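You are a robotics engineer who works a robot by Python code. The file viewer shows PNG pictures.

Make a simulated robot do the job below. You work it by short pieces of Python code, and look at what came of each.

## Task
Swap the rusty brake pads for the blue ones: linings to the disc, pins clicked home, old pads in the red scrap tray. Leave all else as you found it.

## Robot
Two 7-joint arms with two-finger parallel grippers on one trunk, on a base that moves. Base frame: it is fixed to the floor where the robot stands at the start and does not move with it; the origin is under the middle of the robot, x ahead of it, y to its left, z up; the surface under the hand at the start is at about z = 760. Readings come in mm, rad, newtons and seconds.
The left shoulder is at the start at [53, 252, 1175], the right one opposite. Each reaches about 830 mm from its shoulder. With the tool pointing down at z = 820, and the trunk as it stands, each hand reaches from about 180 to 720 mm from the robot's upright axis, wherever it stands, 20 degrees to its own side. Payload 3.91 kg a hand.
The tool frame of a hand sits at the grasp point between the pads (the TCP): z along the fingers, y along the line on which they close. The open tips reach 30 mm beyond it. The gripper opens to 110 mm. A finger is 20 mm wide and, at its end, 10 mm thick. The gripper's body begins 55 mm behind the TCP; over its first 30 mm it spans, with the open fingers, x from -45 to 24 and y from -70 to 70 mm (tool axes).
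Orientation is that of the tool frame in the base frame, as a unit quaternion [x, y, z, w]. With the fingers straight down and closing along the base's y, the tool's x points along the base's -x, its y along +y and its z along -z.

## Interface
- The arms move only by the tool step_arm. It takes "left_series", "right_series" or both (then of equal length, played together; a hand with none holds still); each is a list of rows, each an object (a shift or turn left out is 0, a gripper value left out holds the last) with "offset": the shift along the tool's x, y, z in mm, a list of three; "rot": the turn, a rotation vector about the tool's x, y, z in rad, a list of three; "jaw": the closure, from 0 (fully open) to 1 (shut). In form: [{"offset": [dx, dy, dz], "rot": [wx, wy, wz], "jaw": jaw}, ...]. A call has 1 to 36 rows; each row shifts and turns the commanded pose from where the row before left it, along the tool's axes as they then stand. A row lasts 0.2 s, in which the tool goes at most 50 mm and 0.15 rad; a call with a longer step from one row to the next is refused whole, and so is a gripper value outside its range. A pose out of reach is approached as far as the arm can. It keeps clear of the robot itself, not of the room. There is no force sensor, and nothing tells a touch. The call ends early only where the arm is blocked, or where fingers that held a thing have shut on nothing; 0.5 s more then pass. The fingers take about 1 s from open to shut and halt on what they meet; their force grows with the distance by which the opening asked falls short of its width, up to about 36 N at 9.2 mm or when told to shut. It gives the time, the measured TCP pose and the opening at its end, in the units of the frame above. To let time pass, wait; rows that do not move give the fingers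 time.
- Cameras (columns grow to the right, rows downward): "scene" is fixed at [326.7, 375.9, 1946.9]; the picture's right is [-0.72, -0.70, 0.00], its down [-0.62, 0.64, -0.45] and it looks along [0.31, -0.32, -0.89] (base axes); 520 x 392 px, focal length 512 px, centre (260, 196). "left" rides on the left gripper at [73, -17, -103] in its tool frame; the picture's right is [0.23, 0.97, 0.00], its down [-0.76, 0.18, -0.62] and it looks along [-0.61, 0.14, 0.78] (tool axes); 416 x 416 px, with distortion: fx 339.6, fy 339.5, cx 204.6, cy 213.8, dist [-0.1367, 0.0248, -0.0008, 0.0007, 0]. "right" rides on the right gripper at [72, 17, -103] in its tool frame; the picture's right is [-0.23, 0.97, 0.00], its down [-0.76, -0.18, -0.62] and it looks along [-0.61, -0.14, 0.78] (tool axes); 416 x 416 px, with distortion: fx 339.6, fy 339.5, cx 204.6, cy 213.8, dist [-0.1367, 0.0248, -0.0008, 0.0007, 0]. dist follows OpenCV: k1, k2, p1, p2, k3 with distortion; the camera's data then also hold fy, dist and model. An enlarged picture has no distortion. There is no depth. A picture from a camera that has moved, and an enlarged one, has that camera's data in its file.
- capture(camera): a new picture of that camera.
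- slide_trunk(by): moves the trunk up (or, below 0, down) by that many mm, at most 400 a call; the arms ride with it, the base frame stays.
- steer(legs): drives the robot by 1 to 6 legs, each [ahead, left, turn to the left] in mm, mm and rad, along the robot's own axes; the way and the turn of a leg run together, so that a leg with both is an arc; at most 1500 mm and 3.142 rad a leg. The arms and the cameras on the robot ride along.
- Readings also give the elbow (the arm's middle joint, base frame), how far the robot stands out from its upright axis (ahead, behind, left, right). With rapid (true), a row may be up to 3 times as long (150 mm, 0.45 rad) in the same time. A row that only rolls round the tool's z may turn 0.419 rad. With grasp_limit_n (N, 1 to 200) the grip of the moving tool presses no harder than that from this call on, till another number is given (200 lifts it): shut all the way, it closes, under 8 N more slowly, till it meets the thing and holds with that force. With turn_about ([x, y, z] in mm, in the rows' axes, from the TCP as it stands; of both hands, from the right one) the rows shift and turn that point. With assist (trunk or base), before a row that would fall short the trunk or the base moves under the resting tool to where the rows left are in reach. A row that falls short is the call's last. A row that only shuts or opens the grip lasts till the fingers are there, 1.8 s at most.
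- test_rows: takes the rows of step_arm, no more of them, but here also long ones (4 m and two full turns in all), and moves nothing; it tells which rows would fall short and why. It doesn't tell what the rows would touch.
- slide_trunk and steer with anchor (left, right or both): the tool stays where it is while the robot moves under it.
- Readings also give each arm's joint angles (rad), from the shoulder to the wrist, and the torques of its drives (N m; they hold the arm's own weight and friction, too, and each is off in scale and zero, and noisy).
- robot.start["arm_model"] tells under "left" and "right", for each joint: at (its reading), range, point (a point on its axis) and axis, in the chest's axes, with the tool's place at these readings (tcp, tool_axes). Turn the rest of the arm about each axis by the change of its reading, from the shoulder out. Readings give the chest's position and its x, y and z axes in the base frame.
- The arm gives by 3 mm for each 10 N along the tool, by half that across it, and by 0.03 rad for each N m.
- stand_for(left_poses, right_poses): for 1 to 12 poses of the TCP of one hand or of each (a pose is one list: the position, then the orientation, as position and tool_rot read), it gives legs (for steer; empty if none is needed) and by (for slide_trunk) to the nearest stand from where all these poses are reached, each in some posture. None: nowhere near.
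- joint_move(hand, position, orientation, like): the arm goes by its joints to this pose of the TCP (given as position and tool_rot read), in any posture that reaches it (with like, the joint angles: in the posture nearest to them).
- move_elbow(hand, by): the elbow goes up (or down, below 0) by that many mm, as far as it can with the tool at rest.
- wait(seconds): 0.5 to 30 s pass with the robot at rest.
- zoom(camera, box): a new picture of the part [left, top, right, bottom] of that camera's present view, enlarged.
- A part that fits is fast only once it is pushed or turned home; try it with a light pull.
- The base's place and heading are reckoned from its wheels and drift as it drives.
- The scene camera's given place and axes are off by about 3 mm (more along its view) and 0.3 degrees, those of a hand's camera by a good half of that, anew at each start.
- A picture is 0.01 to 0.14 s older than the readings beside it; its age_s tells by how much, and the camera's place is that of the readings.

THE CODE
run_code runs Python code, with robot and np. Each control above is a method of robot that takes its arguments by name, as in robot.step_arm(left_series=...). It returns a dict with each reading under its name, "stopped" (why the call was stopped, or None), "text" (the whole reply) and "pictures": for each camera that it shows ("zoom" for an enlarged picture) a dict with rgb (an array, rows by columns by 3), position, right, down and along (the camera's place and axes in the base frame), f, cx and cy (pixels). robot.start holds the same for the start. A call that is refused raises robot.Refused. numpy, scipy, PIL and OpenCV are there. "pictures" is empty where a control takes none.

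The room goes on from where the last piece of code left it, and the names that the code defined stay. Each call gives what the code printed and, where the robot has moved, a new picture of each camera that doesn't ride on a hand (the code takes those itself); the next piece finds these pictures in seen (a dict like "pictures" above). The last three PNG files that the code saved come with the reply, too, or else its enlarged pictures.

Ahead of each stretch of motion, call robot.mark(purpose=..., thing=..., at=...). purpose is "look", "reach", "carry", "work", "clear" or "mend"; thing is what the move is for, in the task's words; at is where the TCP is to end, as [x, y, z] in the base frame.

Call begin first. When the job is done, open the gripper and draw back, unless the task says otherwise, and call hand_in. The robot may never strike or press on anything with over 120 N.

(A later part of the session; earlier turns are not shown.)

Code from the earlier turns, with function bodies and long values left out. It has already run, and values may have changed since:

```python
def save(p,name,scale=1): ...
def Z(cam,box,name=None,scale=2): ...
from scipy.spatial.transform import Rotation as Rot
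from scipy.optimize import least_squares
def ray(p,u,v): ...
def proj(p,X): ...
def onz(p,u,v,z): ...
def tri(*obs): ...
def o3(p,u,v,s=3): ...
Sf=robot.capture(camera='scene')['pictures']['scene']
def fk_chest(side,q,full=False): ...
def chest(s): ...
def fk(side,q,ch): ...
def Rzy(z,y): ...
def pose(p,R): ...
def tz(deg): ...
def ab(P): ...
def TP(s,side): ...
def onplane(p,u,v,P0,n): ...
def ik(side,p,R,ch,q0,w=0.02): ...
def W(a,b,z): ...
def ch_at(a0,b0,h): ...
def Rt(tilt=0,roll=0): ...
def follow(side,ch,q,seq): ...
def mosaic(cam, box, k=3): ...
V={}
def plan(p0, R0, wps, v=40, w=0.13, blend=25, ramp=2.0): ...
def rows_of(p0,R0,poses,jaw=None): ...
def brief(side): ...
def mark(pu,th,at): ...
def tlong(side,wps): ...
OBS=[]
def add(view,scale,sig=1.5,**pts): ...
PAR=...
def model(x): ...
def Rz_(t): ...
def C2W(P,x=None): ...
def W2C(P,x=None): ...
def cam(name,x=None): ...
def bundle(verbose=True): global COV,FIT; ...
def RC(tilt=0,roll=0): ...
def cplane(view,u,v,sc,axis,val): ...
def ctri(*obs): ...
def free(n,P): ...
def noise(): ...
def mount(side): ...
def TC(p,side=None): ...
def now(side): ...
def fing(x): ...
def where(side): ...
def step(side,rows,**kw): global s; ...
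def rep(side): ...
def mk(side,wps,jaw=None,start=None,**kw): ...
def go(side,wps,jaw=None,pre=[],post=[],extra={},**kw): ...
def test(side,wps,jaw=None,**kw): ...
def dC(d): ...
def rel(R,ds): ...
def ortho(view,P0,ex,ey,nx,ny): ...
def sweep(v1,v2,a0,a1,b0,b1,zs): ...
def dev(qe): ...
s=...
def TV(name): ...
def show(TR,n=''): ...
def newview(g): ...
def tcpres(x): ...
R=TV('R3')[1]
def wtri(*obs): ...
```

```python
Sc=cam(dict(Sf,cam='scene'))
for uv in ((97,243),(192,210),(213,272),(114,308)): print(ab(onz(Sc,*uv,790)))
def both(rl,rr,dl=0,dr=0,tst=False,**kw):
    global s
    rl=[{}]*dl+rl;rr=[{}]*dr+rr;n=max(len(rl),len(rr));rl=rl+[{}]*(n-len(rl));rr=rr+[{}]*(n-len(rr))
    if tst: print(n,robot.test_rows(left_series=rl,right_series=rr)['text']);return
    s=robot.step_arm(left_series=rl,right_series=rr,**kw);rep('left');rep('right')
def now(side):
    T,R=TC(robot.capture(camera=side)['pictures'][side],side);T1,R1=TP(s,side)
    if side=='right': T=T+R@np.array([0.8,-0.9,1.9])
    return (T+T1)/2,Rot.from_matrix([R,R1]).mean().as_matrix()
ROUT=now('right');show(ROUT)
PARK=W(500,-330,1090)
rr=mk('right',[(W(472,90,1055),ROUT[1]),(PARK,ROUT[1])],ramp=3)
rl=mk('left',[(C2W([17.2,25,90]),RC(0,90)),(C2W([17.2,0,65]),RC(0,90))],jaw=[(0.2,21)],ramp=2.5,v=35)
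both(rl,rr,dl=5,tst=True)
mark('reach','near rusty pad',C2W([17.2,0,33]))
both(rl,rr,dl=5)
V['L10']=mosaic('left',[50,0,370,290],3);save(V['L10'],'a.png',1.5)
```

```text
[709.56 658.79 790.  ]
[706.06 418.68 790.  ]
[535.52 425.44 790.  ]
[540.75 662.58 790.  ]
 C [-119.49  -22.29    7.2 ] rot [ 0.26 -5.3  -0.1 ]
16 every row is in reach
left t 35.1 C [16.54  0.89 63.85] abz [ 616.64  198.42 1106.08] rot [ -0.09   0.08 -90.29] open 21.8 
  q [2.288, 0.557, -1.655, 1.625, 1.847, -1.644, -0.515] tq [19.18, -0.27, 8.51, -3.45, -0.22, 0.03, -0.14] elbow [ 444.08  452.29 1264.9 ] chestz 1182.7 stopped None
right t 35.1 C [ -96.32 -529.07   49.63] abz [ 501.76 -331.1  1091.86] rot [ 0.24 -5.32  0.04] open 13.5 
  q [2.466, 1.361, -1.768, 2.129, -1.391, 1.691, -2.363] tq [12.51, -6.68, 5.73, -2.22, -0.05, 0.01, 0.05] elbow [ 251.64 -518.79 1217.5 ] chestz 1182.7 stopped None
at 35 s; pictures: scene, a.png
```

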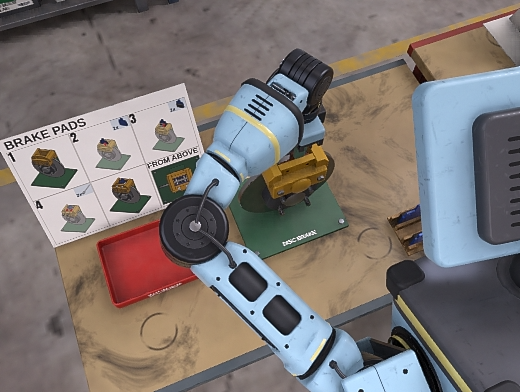

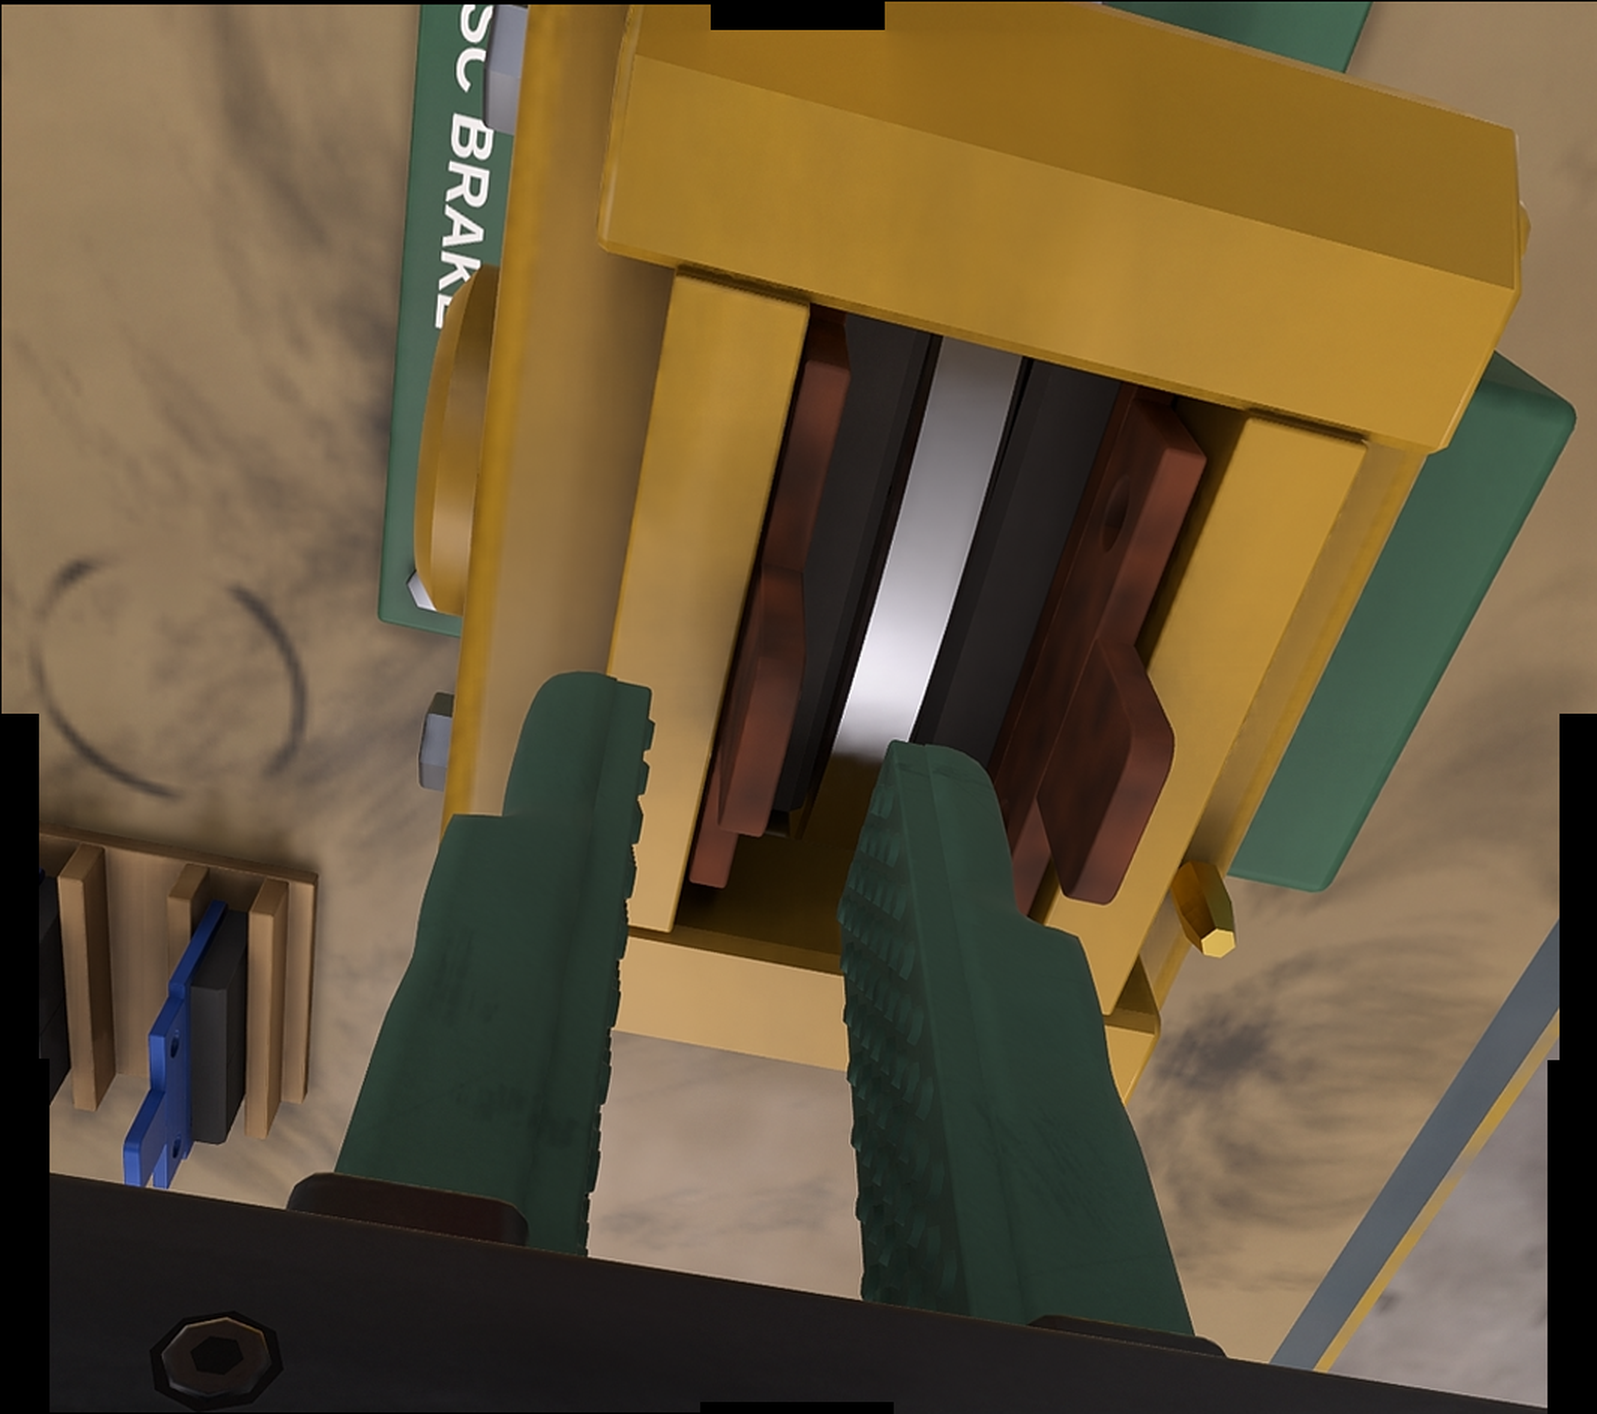

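```python
newview('L10')
add('L10',1.5,FL=(676,275),BL=(808,306),rFL=(1249,418),rBL=(1366,446),BR=(671,933),rBR=(1110,1014),padNL=(850,371),padNR=(722,888),nip=(1218,941))
add('S7',3,nip=(820,154));add('L1',1.5,nip=(629,1458));free('nip',(85,-28,2))
bundle();show(TV('L10'));show(now('left'))
for n,uv in dict(n1=(810,361),n2=(850,371),n3=(690,882),n4=(722,888),f1=(1165,446),f2=(1205,456)).items(): print(n,cplane('L10',*uv,1.5,2,-3.9))
for n,uv in dict(d1=(941,337),d2=(1023,357),d3=(835,750),d4=(915,735),lin1=(920,340),lin2=(1045,370)).items(): print(n,cplane('L10',*uv,1.5,2,-28),cplane('L10',*uv,1.5,2,-24))
print('blue2',wtri(('L10',174,1044,1.5),('r1',601,684,2.5),('R1',479,164,1.5)),wtri(('L10',175,1147,1.5),('R1',280,215,1.5),('r1',323,628,2.5)))
V['L10b']=mosaic('left',[52,165,121,234],6);V['L10b']['grp']='L10';save(V['L10b'],'b.png',2.5)
```

```text
S0 rms 0.74 {}
L0 rms 0.84 {'FL': [2.0, 0.3], 'brRc': [-2.1, 0.3]}
R0 rms 0.98 {}
S2 rms 0.35 {}
L0b rms 0.61 {}
R1 rms 0.19 {}
L1 rms 0.84 {'sL': [2.6, 0.6]}
L2 rms 0.89 {'brLi': [2.1, 2.1]}
L3 rms 0.77 {}
L6 rms 1.29 {'sL': [-2.8, -0.9]}
L5 rms 0.60 {}
L9 rms 0.26 {}
R2 rms 0.87 {'endR': [-2.9, 1.0]}
S7 rms 0.45 {}
R3 rms 0.49 {}
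R4 rms 0.50 {}
R5 rms 8.13 {'tE': [4.8, 25.1]}
S9 rms 0.16 {}
L10 rms 0.51 {}
extra [ 0.3  0.  -0.5 -1.4 -1.   0.8 -0.7 -1.  -0.5  0.2 -0.1 -0.7 -0.   0.4  1.3 -0.3  0.3 -0.1  0.8 -0.9  0.3  1.3  0.3  0.3 -0.4 -0.7 -0.1 -0.4  0.8  2.4 -0.2
  0.2]
extra [ 0.5  0.1 -0.8 -0.5  0.2  0.6  0.2  0.9 -0.3  0.4  0.4 -1.1  0.5 -0.3  0.4  0.3 -0.1  1.1  1.  -0.7  0.5 -0.1 -0.3  0.1 -0.8  0.3 -0.3 -0.   0.   0.3  0.6
  0.9  0.7 -0.3  0.1  0.6  0.2  0.8  1.5 -0.4 -1.  -0.8 -0.1  0.6  0.4  0.5  0.3  0.6  0.5  0.8 -1.   0.1  0.4 -1.2  0.7  1.3 -0.   0.8  0.1 -1.1 -0.   0.7
 -2.4  0.2  0.7 -0.7 -0.1 -0.1 -0.5  0.2 -0.9  0.1  0.1 -0.  -0.4 -0.1 -0.3 -0.5  0.3  2.   0.5 -0.2 -0.  -0.3]
ca=600.23±0.33, cb=197.59±0.21, cz=1042.10±0.74, cyaw=-0.0039±0.0012, w=38.52±0.08, t=13.52±0.08, D=74.49±0.18, ba1=-56.77±0.35, ba2=130.59±0.55, bb=113.80±0.23, bz=-264.89±0.75, pb=21.94±0.07, ra=-0.72±0.18, rz=-6.08±0.23, ea=-20.59±0.24, pz=-13.44±0.35, bra=-7.76±0.15, bri=39.90±0.12, bro=55.73±0.14, brc=67.77±0.17, brz=-0.38±0.22, brcz=-16.66±0.31, ox=0.09±0.76, oy=0.89±1.22, oyaw=0.0011±0.0019, scenep0=0.66±1.51, scener0=-0.0025±0.0013, scenep1=-0.55±1.47, scener1=0.0080±0.0013, scenep2=0.98±1.78, scener2=-0.0002±0.0014, leftp0=1.90±0.18, leftr0=0.0029±0.0012, leftp1=0.68±0.45, leftr1=0.0012±0.0010, leftp2=0.34±0.60, leftr2=0.0041±0.0010, rightp0=1.04±0.22, rightr0=0.0009±0.0014, rightp1=0.20±0.47, rightr1=0.0024±0.0013, rightp2=-1.08±0.60, rightr2=-0.0017±0.0009, fw=9.75±0.07, fz=29.74±0.63, fo=0.83±0.10, fx=0.00±0.19, sL_a=-20.14±0.34, sL_b=46.52±0.20, sL_z=-45.39±0.55, sR_a=-20.70±0.25, sR_b=-45.98±0.13, sR_z=-44.35±0.38, padNL_a=19.53±0.18, padNL_b=32.72±0.10, padNL_z=-3.91±0.20, padNR_a=19.23±0.23, padNR_b=-32.77±0.13, padNR_z=-3.75±0.24, tD_a=-52.99±0.46, tD_b=44.38±0.26, tD_z=-267.30±1.14, tE_a=-53.22±0.54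, tE_b=-43.76±0.28, tE_z=-269.07±1.48, holeL_a=-0.0001±0.0100, holeL_b=22.01±0.09, holeL_z=-13.79±0.15, holeR_a=-0.0000±0.0100, holeR_b=-21.90±0.22, holeR_z=-13.94±0.43, nip_a=89.44±0.30, nip_b=-30.23±0.19, nip_z=-10.54±0.41
 C [16.14  0.97 63.99] rot [ -0.08   0.09 -90.29]
 C [16.41  0.9  63.97] rot [ -0.09   0.08 -90.28]
n1 [15.19 32.76 -3.9 ]
n2 [19.53 32.73 -3.9 ]
n3 [ 14.96 -32.86  -3.9 ]
n4 [ 19.23 -32.84  -3.9 ]
f1 [54.78 32.86 -3.9 ]
f2 [59.43 32.83 -3.9 ]
d1 [ 31.61  33.09 -28.  ] [ 31.    33.91 -24.  ]
d2 [ 41.81  33.12 -28.  ] [ 40.99  33.94 -24.  ]
d3 [ 32.61 -22.   -28.  ] [ 31.97 -20.05 -24.  ]
d4 [ 42.93 -17.3  -28.  ] [ 42.09 -15.44 -24.  ]
lin1 [ 29.27  32.22 -28.  ] [ 28.71  33.06 -24.  ]
lin2 [ 44.86  32.31 -28.  ] [ 43.97  33.15 -24.  ]
blue2 (array([480.39, -59.76, 826.63]), array([2.41, 1.11, 1.31])) (array([ 480.15, -104.05,  827.16]), array([2.3 , 1.22, 1.11]))
at 35 s; pictures: b.png
```

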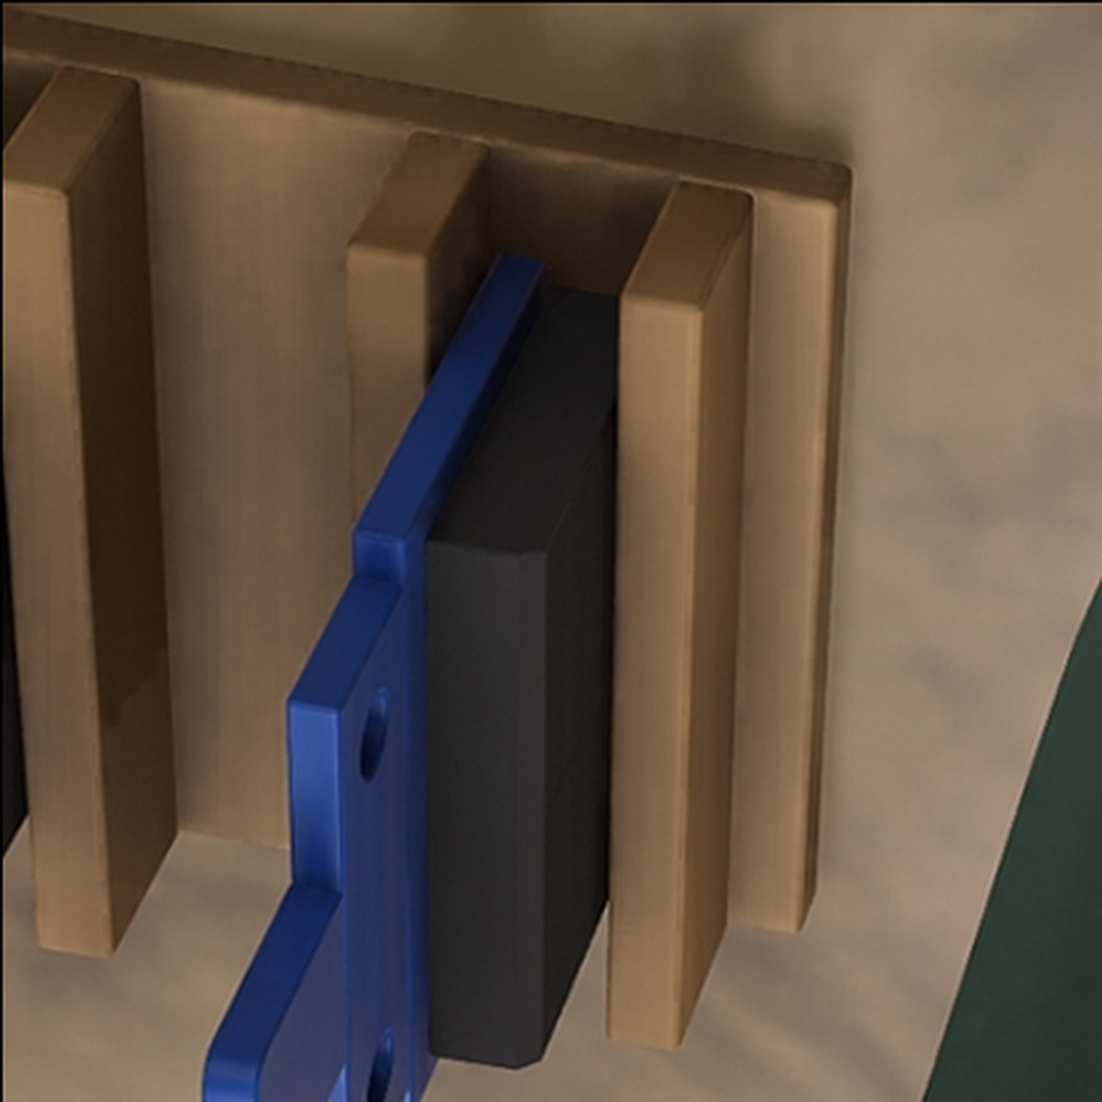

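```python
OBS[:]=[o for o in OBS if not(o[0]=='R5' and o[1]=='tE')];add('R5',1.5,tE=(490,195))
mark('reach','near rusty pad',C2W([17.2,0,33]))
go('left',[(C2W([17.2,0,33]),RC(0,90))],start=TV('L10'),v=16,post=[{'jaw':1}])
V['L11']=mosaic('left',[50,0,370,290],3);save(V['L11'],'a.png',1.2)
mark('carry','near rusty pad',C2W([17.2,0,122]))
step('left',rel(RC(0,90),[[0,0,d] for d in (3,7,11,15,17,17,12,7)]))
V['L12']=mosaic('left',[50,0,370,290],3);save(V['L12'],'b.png',1.5)
V['S10']=mosaic('scene',[256,120,342,185],6);save(V['S10'],'c.png',2)
```

```text
left t 36.7 C [17.2  -0.69 32.96] abz [ 617.42  196.83 1075.06] rot [  0.13  -0.3  -89.86] open 4.5 
  q [2.236, 0.565, -1.669, 1.655, 1.796, -1.593, -0.492] tq [18.96, -0.52, 8.38, -3.98, -0.05, 0.0, -0.15] elbow [ 444.31  454.02 1248.9 ] chestz 1182.7 stopped None
left t 38.6 C [ 16.61   0.17 123.11] abz [ 616.84  197.69 1165.21] rot [  0.03  -0.29 -89.92] open 4.4 
  q [2.365, 0.525, -1.599, 1.539, 1.909, -1.745, -0.536] tq [19.58, -0.49, 8.77, -4.53, -0.15, -0.08, -0.08] elbow [ 441.22  444.07 1291.3 ] chestz 1182.5 stopped None
at 39 s; pictures: scene, a.png, b.png, c.png
```

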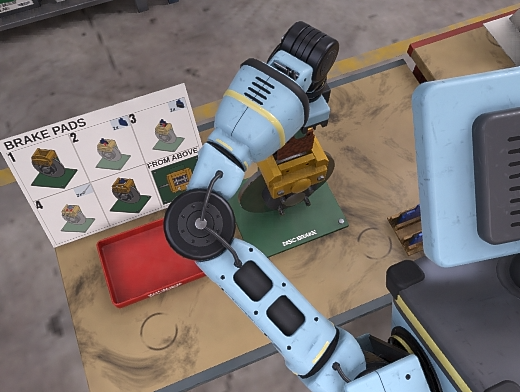

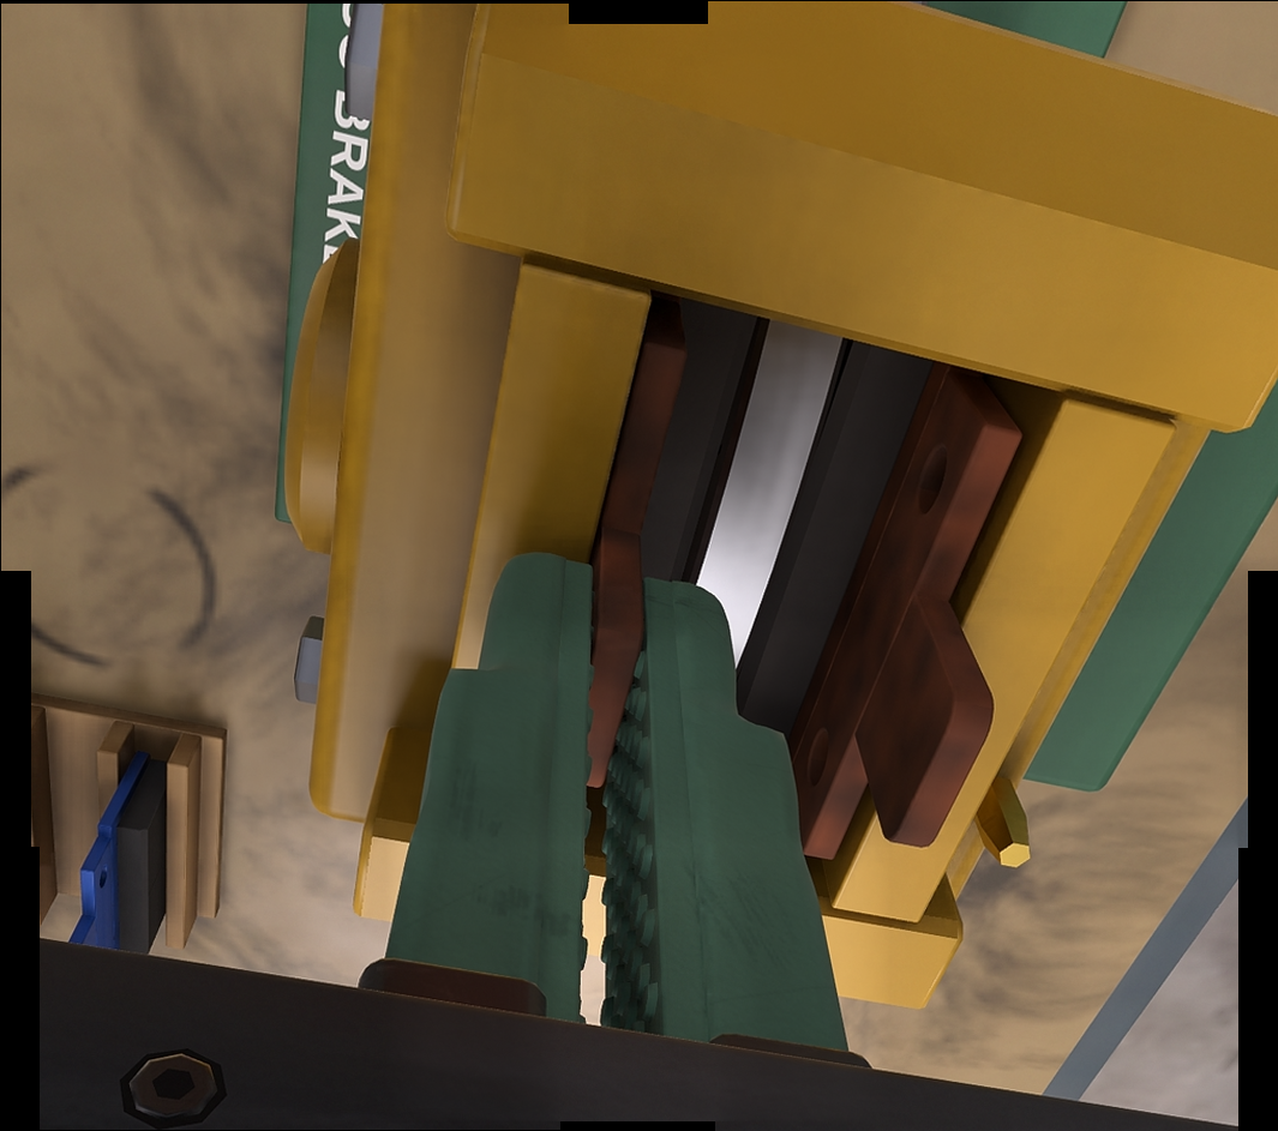

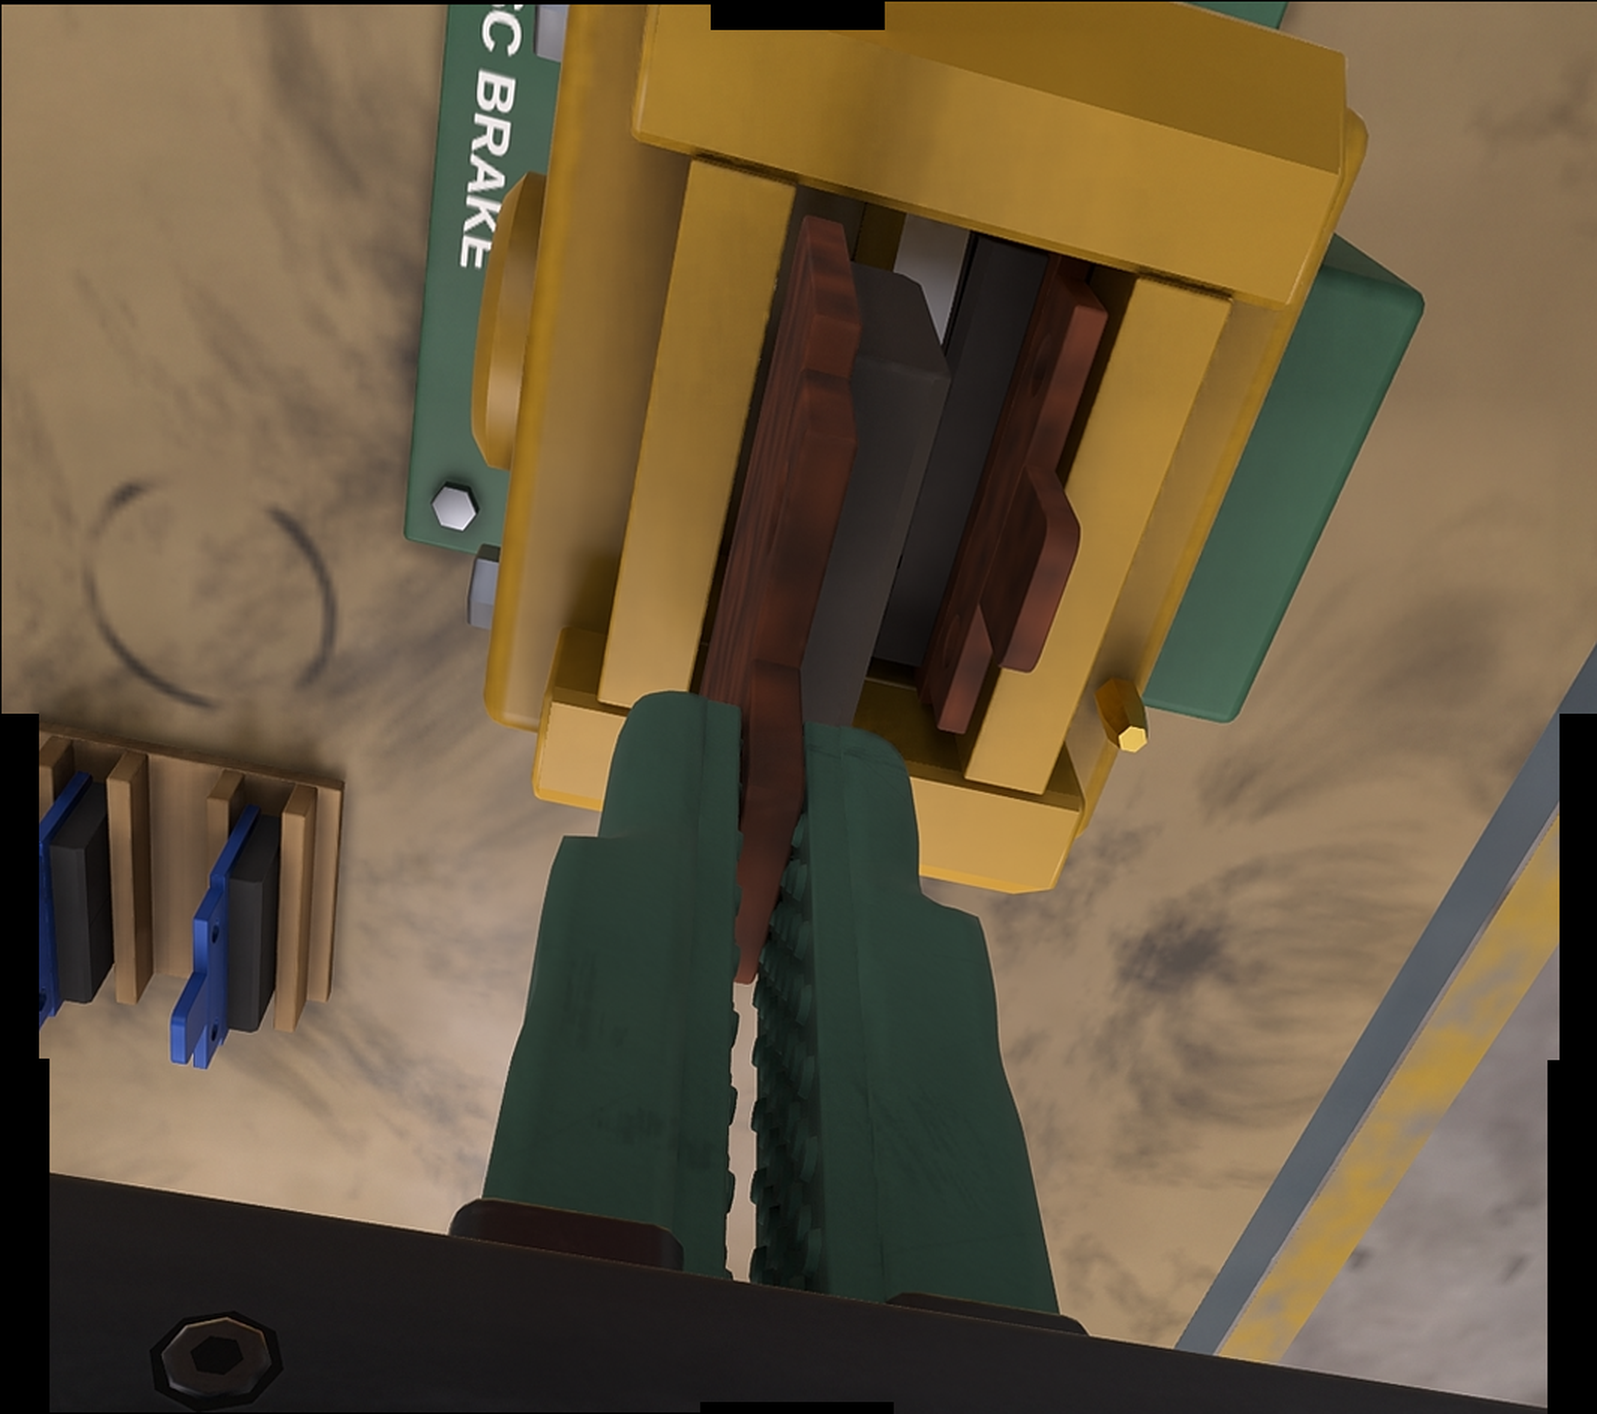

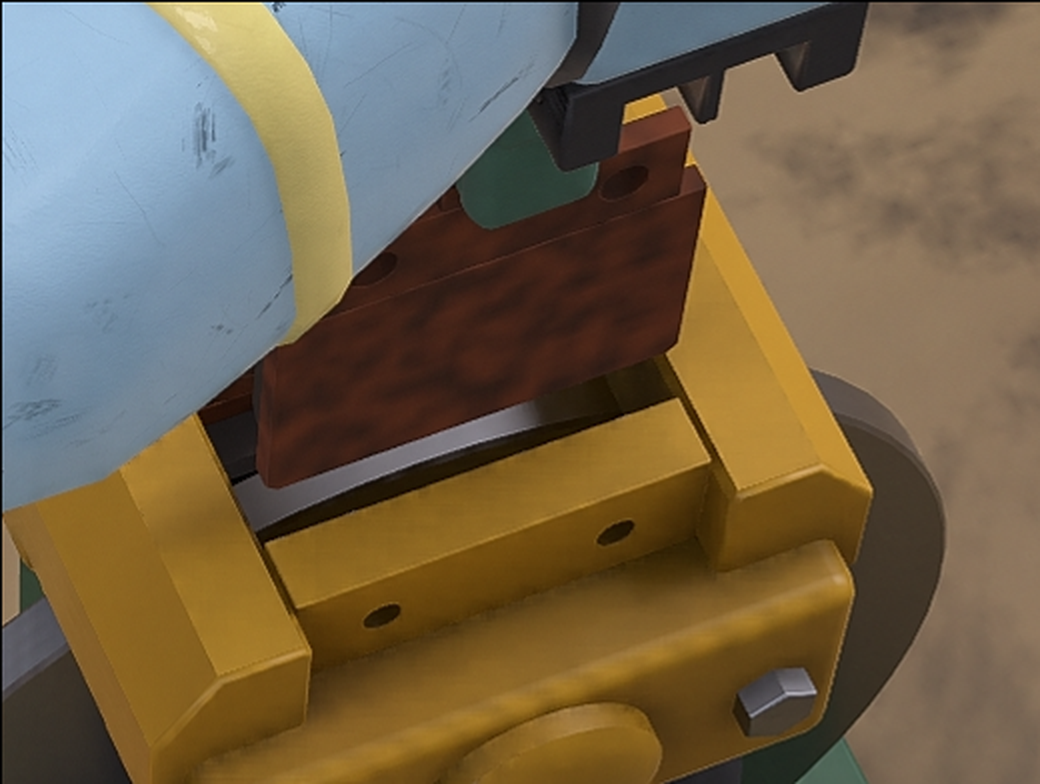

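```python
for n in('L11','L12'): newview(n)
add('L11',1.2,FL=(522,263),BL=(650,294),rFL=(1064,399),rBL=(1174,424),rFR=(832,905),rBR=(918,921),nip=(1014,853))
add('L12',1.5,FL=(692,161),BL=(795,186),rFL=(1138,279),rBL=(1230,301),rFR=(965,778),rBR=(1044,794),FR=(598,702),nip=(1132,738),boFR=(454,508))
bundle(False);show(TV('L11'));show(TV('L12'))
for uv in ((273,487),(677,342),(706,186),(690,128),(625,183),(268,445)): print(cplane('S10',*uv,2,0,14.6))
def tray_pose(b,ylow,phi=52,a=672,z=764):
    R=RC(phi,90);return W(a,b,z)-R@[0,ylow,104],R
TR1=tray_pose(595,-2.5)
wps=[(W(610,330,1160),RC(3,90)),(TR1[0]+[0,0,110],RC(45,90)),TR1]
test('left',wps,ramp=3.5)
mark('carry','near rusty pad',TR1[0])
go('left',wps,ramp=3.5)
save(robot.capture(camera='left')['pictures']['left'],'a.png',2.5)
```

```text
C [16.99 -0.74 33.73] rot [  0.13  -0.3  -89.88]
 C [ 16.66   0.06 122.98] rot [  0.    -0.29 -89.98]
[14.6  37.31 16.23]
[ 14.6  -37.01  17.23]
[ 14.6  -36.98  65.17]
[ 14.6  -31.94  84.82]
[ 14.6  -21.56  74.86]
[14.6  38.84 30.88]
19 every row is in reach
left t 42.8 C [ -12.51  398.58 -209.95] abz [589.36 596.2  832.02] rot [ 40.64 -41.09 -83.28] open 4.4 
  q [1.569, 1.494, -1.866, 1.707, -0.185, -0.206, 0.199] tq [9.28, 5.47, 6.63, -1.91, -0.38, -0.2, -0.31] elbow [ 203.37  634.74 1145.1 ] chestz 1182.4 stopped None
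at 43 s; pictures: scene, a.png
```

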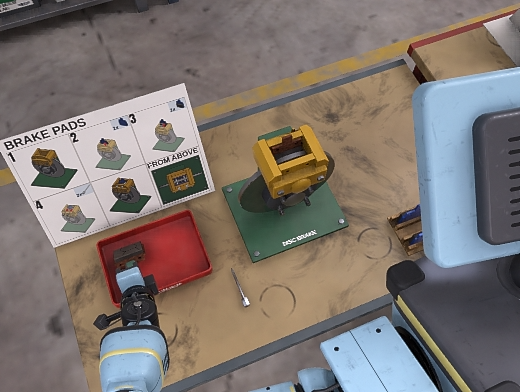

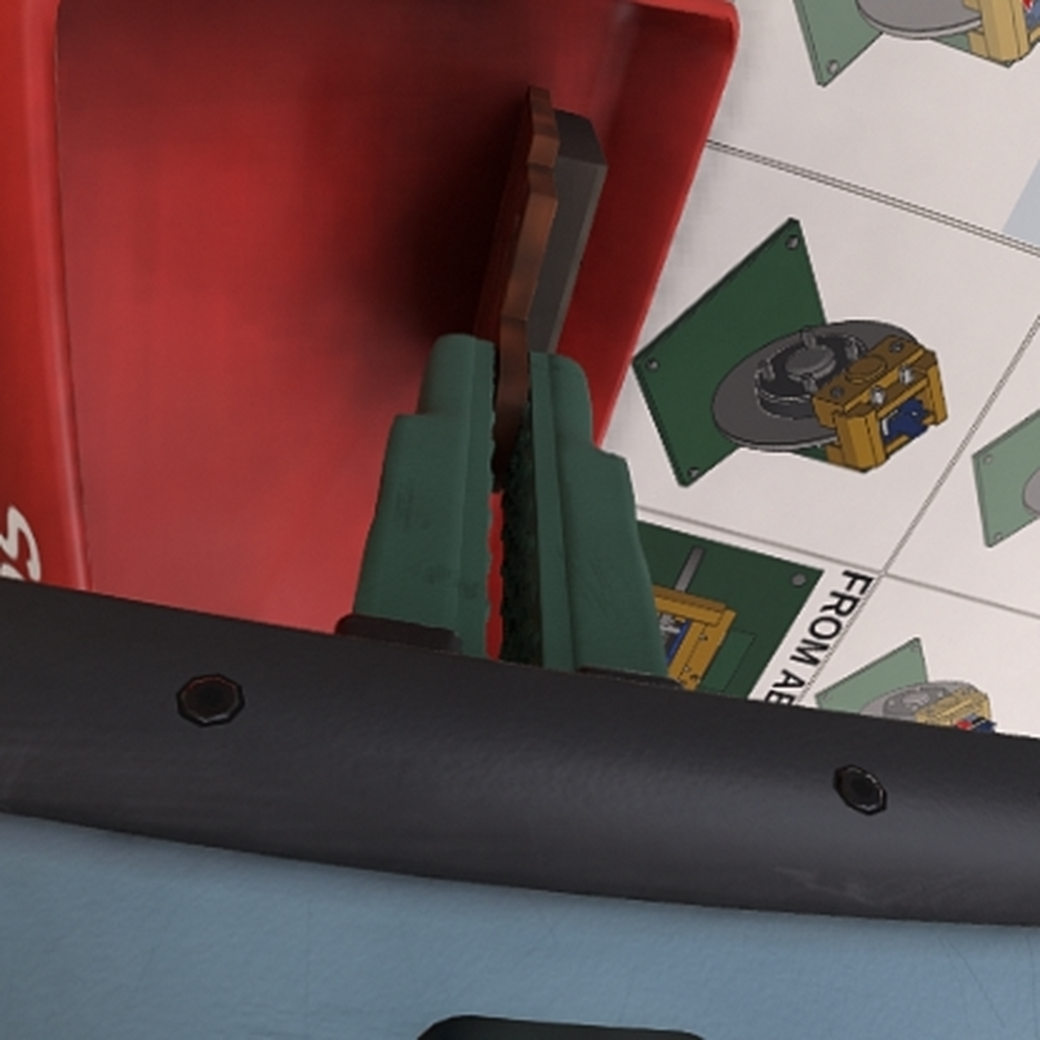

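```python
V['S11']=mosaic('scene',[250,120,336,185],6);save(V['S11'],'c.png',3)
T,R=now('left')
wps=[(T-R[:,2]*45,R),(W(570,540,1050),RC(20,90)),(C2W([50,110,95]),RC(0,90)),(C2W([57.2,0,66]),RC(0,90))]
rows=mk('left',wps,jaw=[(0.45,21)],ramp=3.5,blend=20)
print(robot.test_rows(left_series=rows)['text'])
mark('clear','near rusty pad',T-R[:,2]*45)
step('left',[{'jaw':1-42/110}])
mark('reach','far rusty pad',C2W([57.2,0,33]))
step('left',rows)
V['L13']=mosaic('left',[50,0,370,290],3);save(V['L13'],'a.png',1.5)
```

```text
every row is in reach
left t 43.6 C [ -10.95  397.9  -212.11] abz [590.92 595.51 829.87] rot [ 40.46 -40.52 -83.45] open 42.6 
  q [1.581, 1.491, -1.88, 1.705, -0.148, -0.208, 0.162] tq [9.82, 5.88, 7.52, -1.82, -0.38, -0.21, -0.18] elbow [ 203.92  632.47 1146.7 ] chestz 1182.3 stopped None
left t 48.3 C [62.28 -0.63 62.62] abz [ 662.62  196.7  1104.6 ] rot [ -0.34   0.38 -89.83] open 20.4 
  q [2.143, 0.463, -1.47, 1.395, 1.7, -1.777, -0.62] tq [20.62, 0.55, 8.14, -2.86, -0.16, 0.05, -0.08] elbow [ 466.41  424.27 1233.  ] chestz 1180.4 stopped None
at 48 s; pictures: scene, c.png, a.png
```

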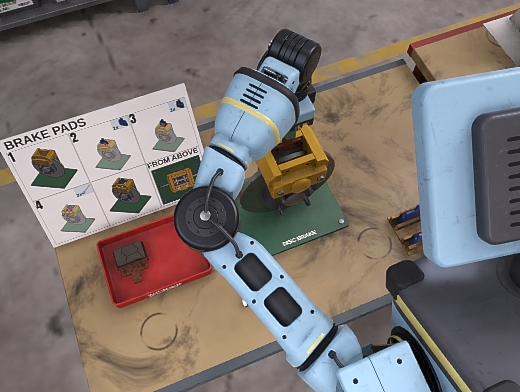

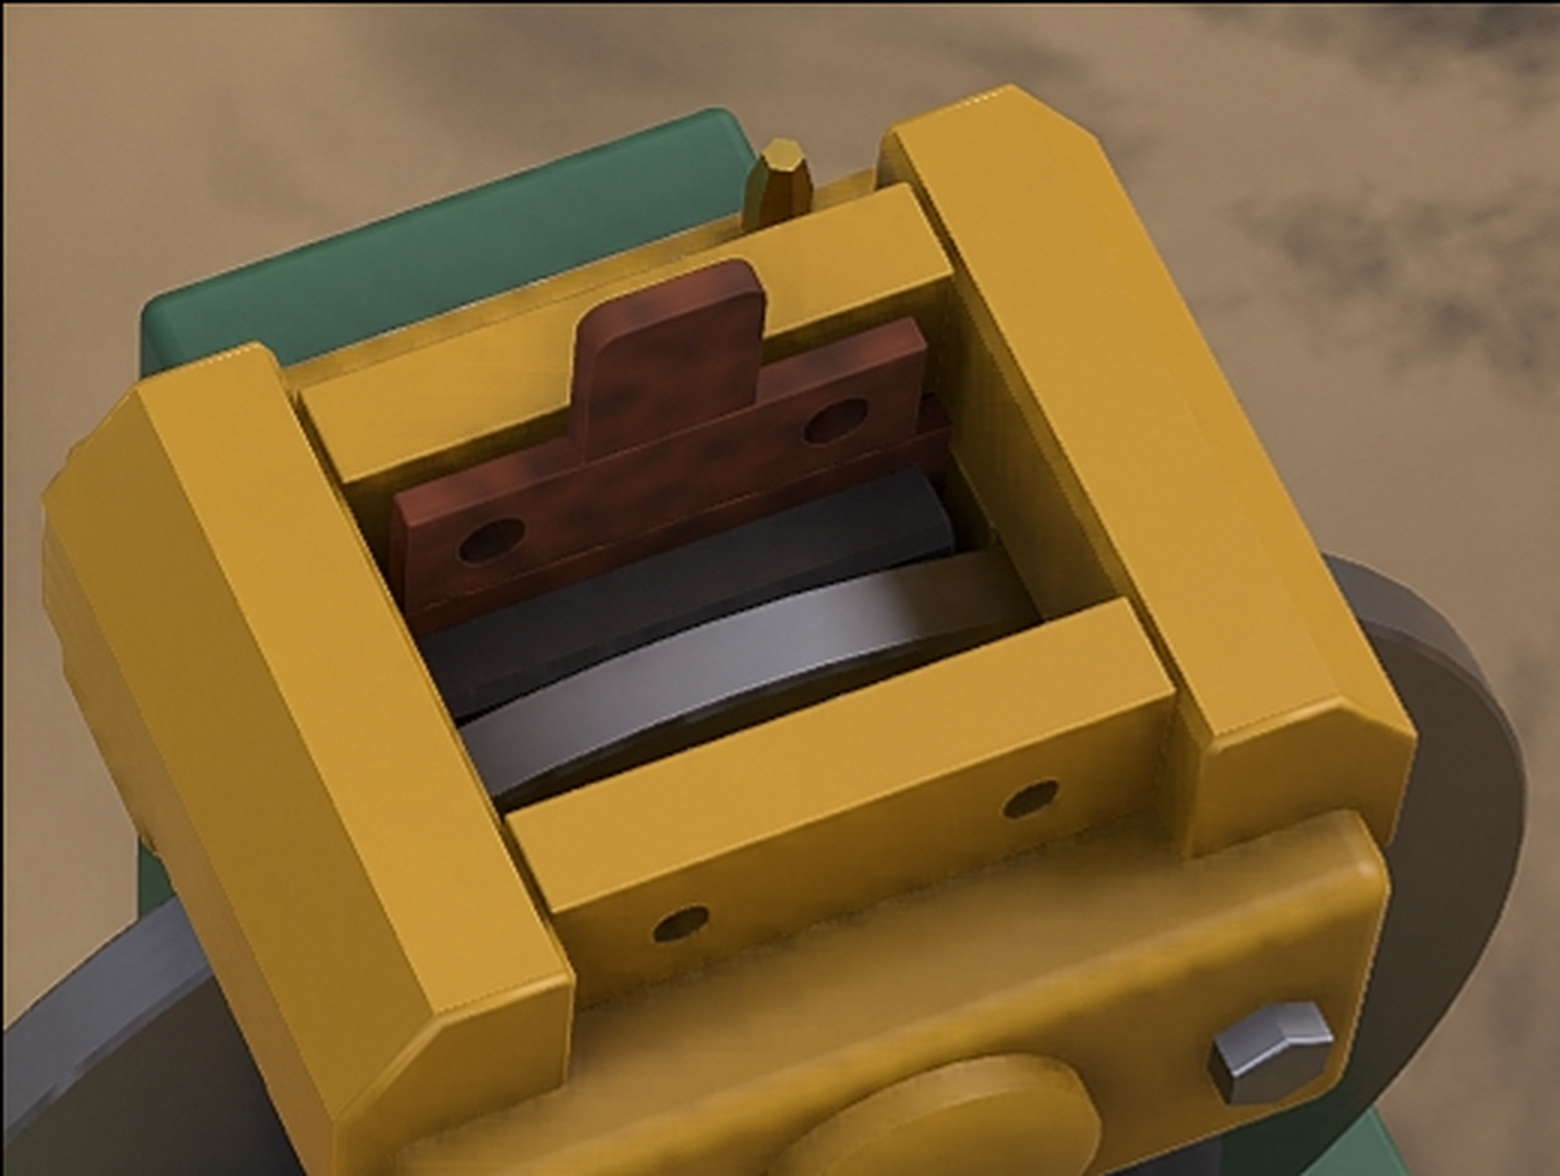

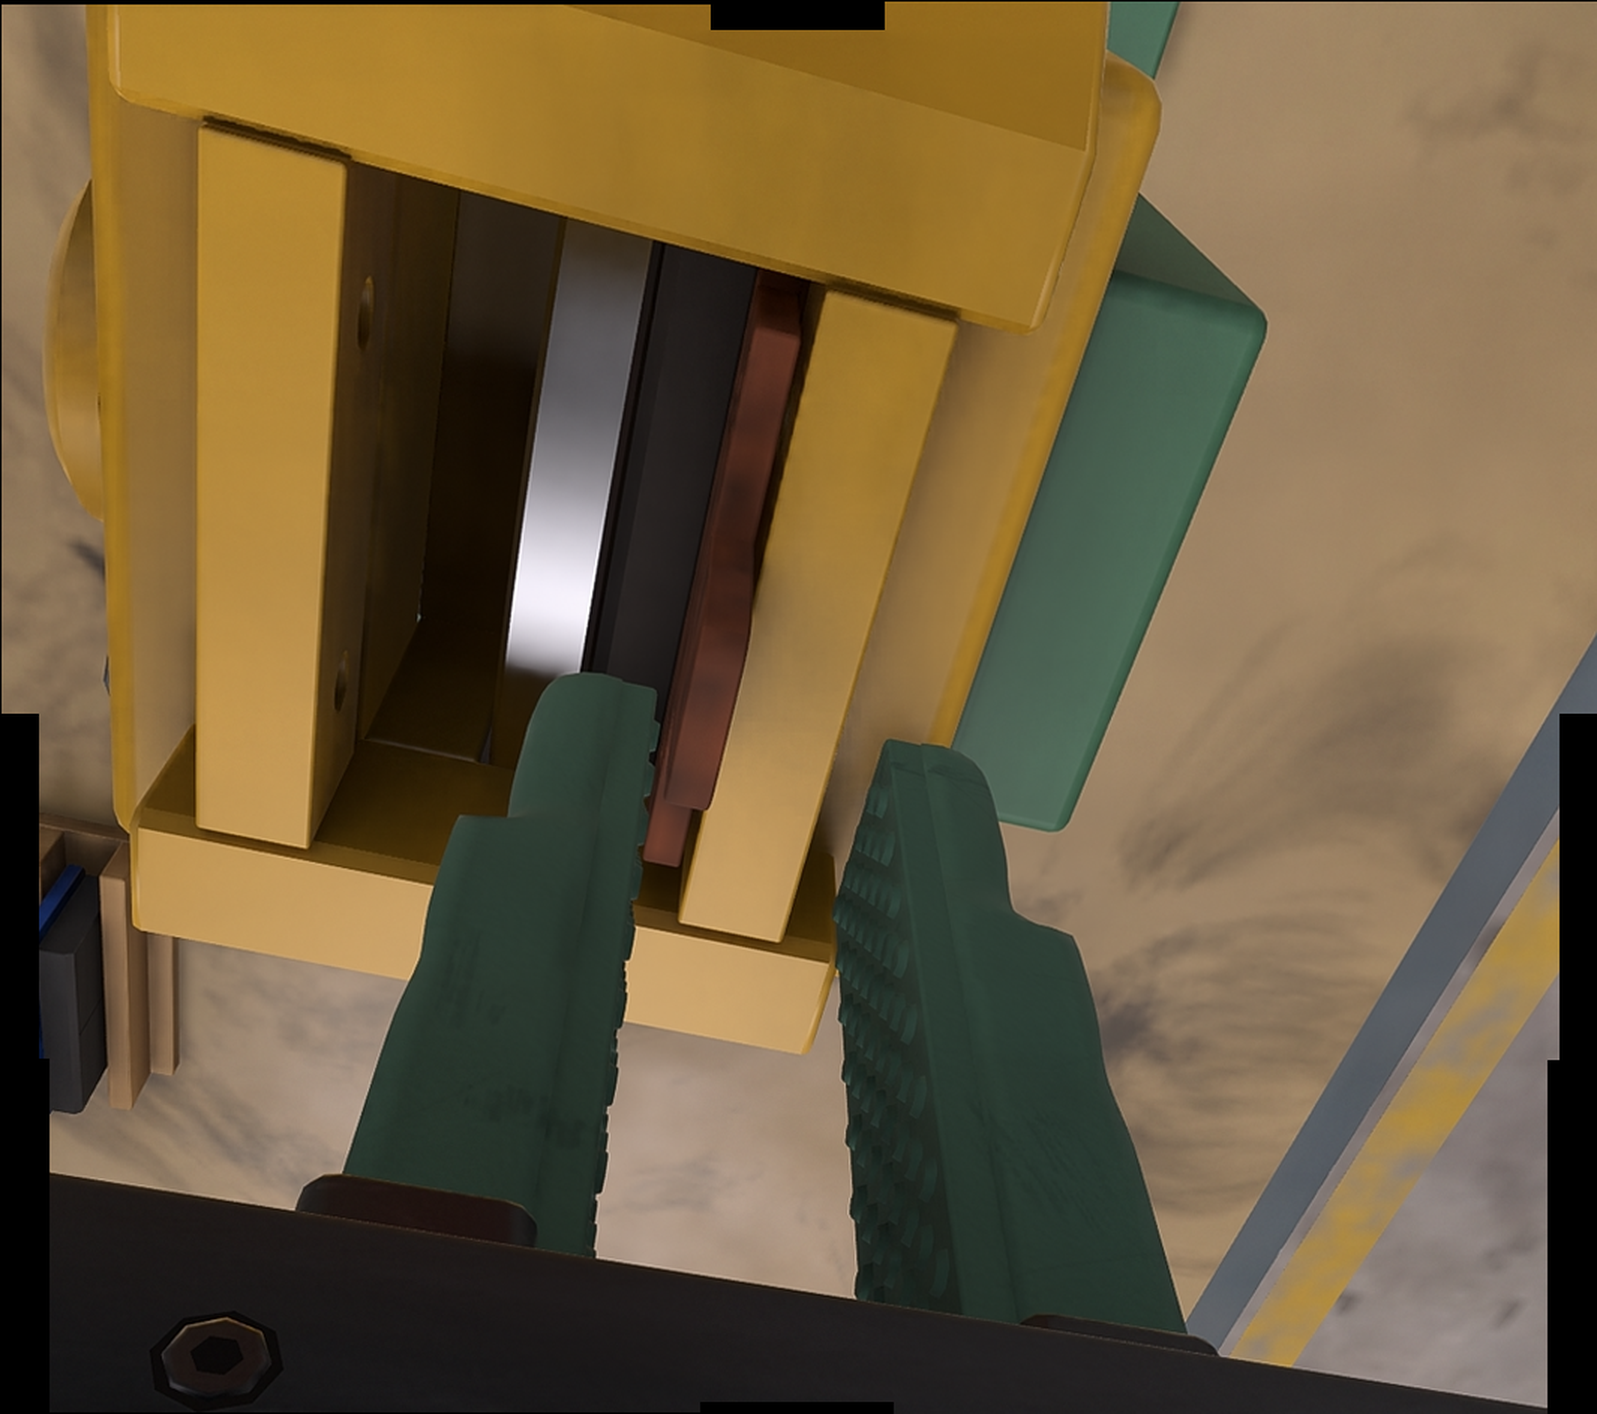

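```python
def locate(name):
    # fit only this view's pose
    newview(name);K=[f'{name}_n{c}{i}' for c in 'pr' for i in range(3)];sg=np.array([.8]*3+[.0015]*3);os=[o for o in OBS if o[0]==name];M=model(FIT);p=V[name]
    A=np.stack([p['right'],p['down'],p['along']],1);T0,R0_=TC(p);T1,R1=TP(p['state'],p['cam']);d=np.r_[A.T@(T1-T0),A.T@Rot.from_matrix(R1@R0_.T).as_rotvec()]
    def f(z):
        x=dict(FIT);x.update(zip(K,z*sg))
        return np.r_[((proj(cam(name,x),C2W([M[o[1]] for o in os]))-[[o[2],o[3]] for o in os])/np.array([[o[4]] for o in os])).ravel(),z,z-d/sg]
    r=least_squares(f,np.zeros(6),loss='soft_l1',f_scale=2.5);FIT.update(zip(K,r.x*sg));print(np.round(r.fun[:-12],1));show(TV(name),name);return TV(name)
add('L13',1.5,FL=(200,127),BL=(346,162),rFL=(828,290),rBL=(955,321),FR=(196,828),BR=(308,849),rFR=(679,922),rBR=(780,941))
TR=locate('L13')
CMD={'left':TR}
def step(side,rows,**kw):
    global s
    s=robot.step_arm(**{side+'_series':rows},**kw);track(side,rows);rep(side)
def track(side,rows):
    if side in CMD:
        p,R=CMD[side]
        for r in rows: p=p+R@np.array(r.get('offset',[0,0,0.]));R=R@Rot.from_rotvec(r.get('rot',[0,0,0.])).as_matrix()
        CMD[side]=(p,R);show(CMD[side],'cmd')
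assert np.linalg.norm(W2C(TR[0])-[62.3,-.6,62.6])<2
mark('reach','far rusty pad',C2W([57.2,0,33.5]))
go('left',[(C2W([57.8,0,52]),RC(0,90)),(C2W([57.2,0,33.5]),RC(0,90))],start=CMD['left'],v=14,blend=8,post=[{'jaw':1}])
V['L14']=mosaic('left',[50,0,370,290],3);save(V['L14'],'a.png',1.2)
mark('carry','far rusty pad',C2W([57.2,0,122]))
step('left',rel(CMD['left'][1],[[0,0,d] for d in (3,7,11,15,17,17,12,7)]))
V['L15']=mosaic('left',[50,0,370,290],3);save(V['L15'],'b.png',1.2)
```

```text
[-0.9 -0.7 -1.   1.2 -0.1 -0.4  1.9  1.4  0.8 -1.  -0.2 -0.4  0.  -0.2  0.2  0.5]
L13 C [62.83 -1.17 63.48] rot [ -0.32   0.35 -89.84]
cmd C [57.2 -0.  33.5] rot [ -0.   0. -90.]
left t 50.8 C [56.72  0.39 33.45] abz [ 657.06  197.74 1075.43] rot [  0.53  -0.06 -89.94] open 4.3 
  q [2.094, 0.497, -1.478, 1.475, 1.656, -1.73, -0.586] tq [22.05, -0.12, 9.44, -2.47, 0.16, -0.22, -0.07] elbow [ 465.54  437.3  1215.3 ] chestz 1180.3 stopped None
cmd C [ 57.2   0.  122.5] rot [ -0.   0. -90.]
left t 52.9 C [ 55.57  -0.6  122.95] abz [ 655.91  196.76 1164.93] rot [  0.41  -0.03 -89.94] open 4.3 
  q [2.265, 0.443, -1.489, 1.347, 1.785, -1.833, -0.634] tq [22.2, -0.07, 8.83, -2.95, -0.25, -0.02, -0.08] elbow [ 458.95  416.34 1270.3 ] chestz 1182.9 stopped None
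at 53 s; pictures: scene, a.png, b.png
```

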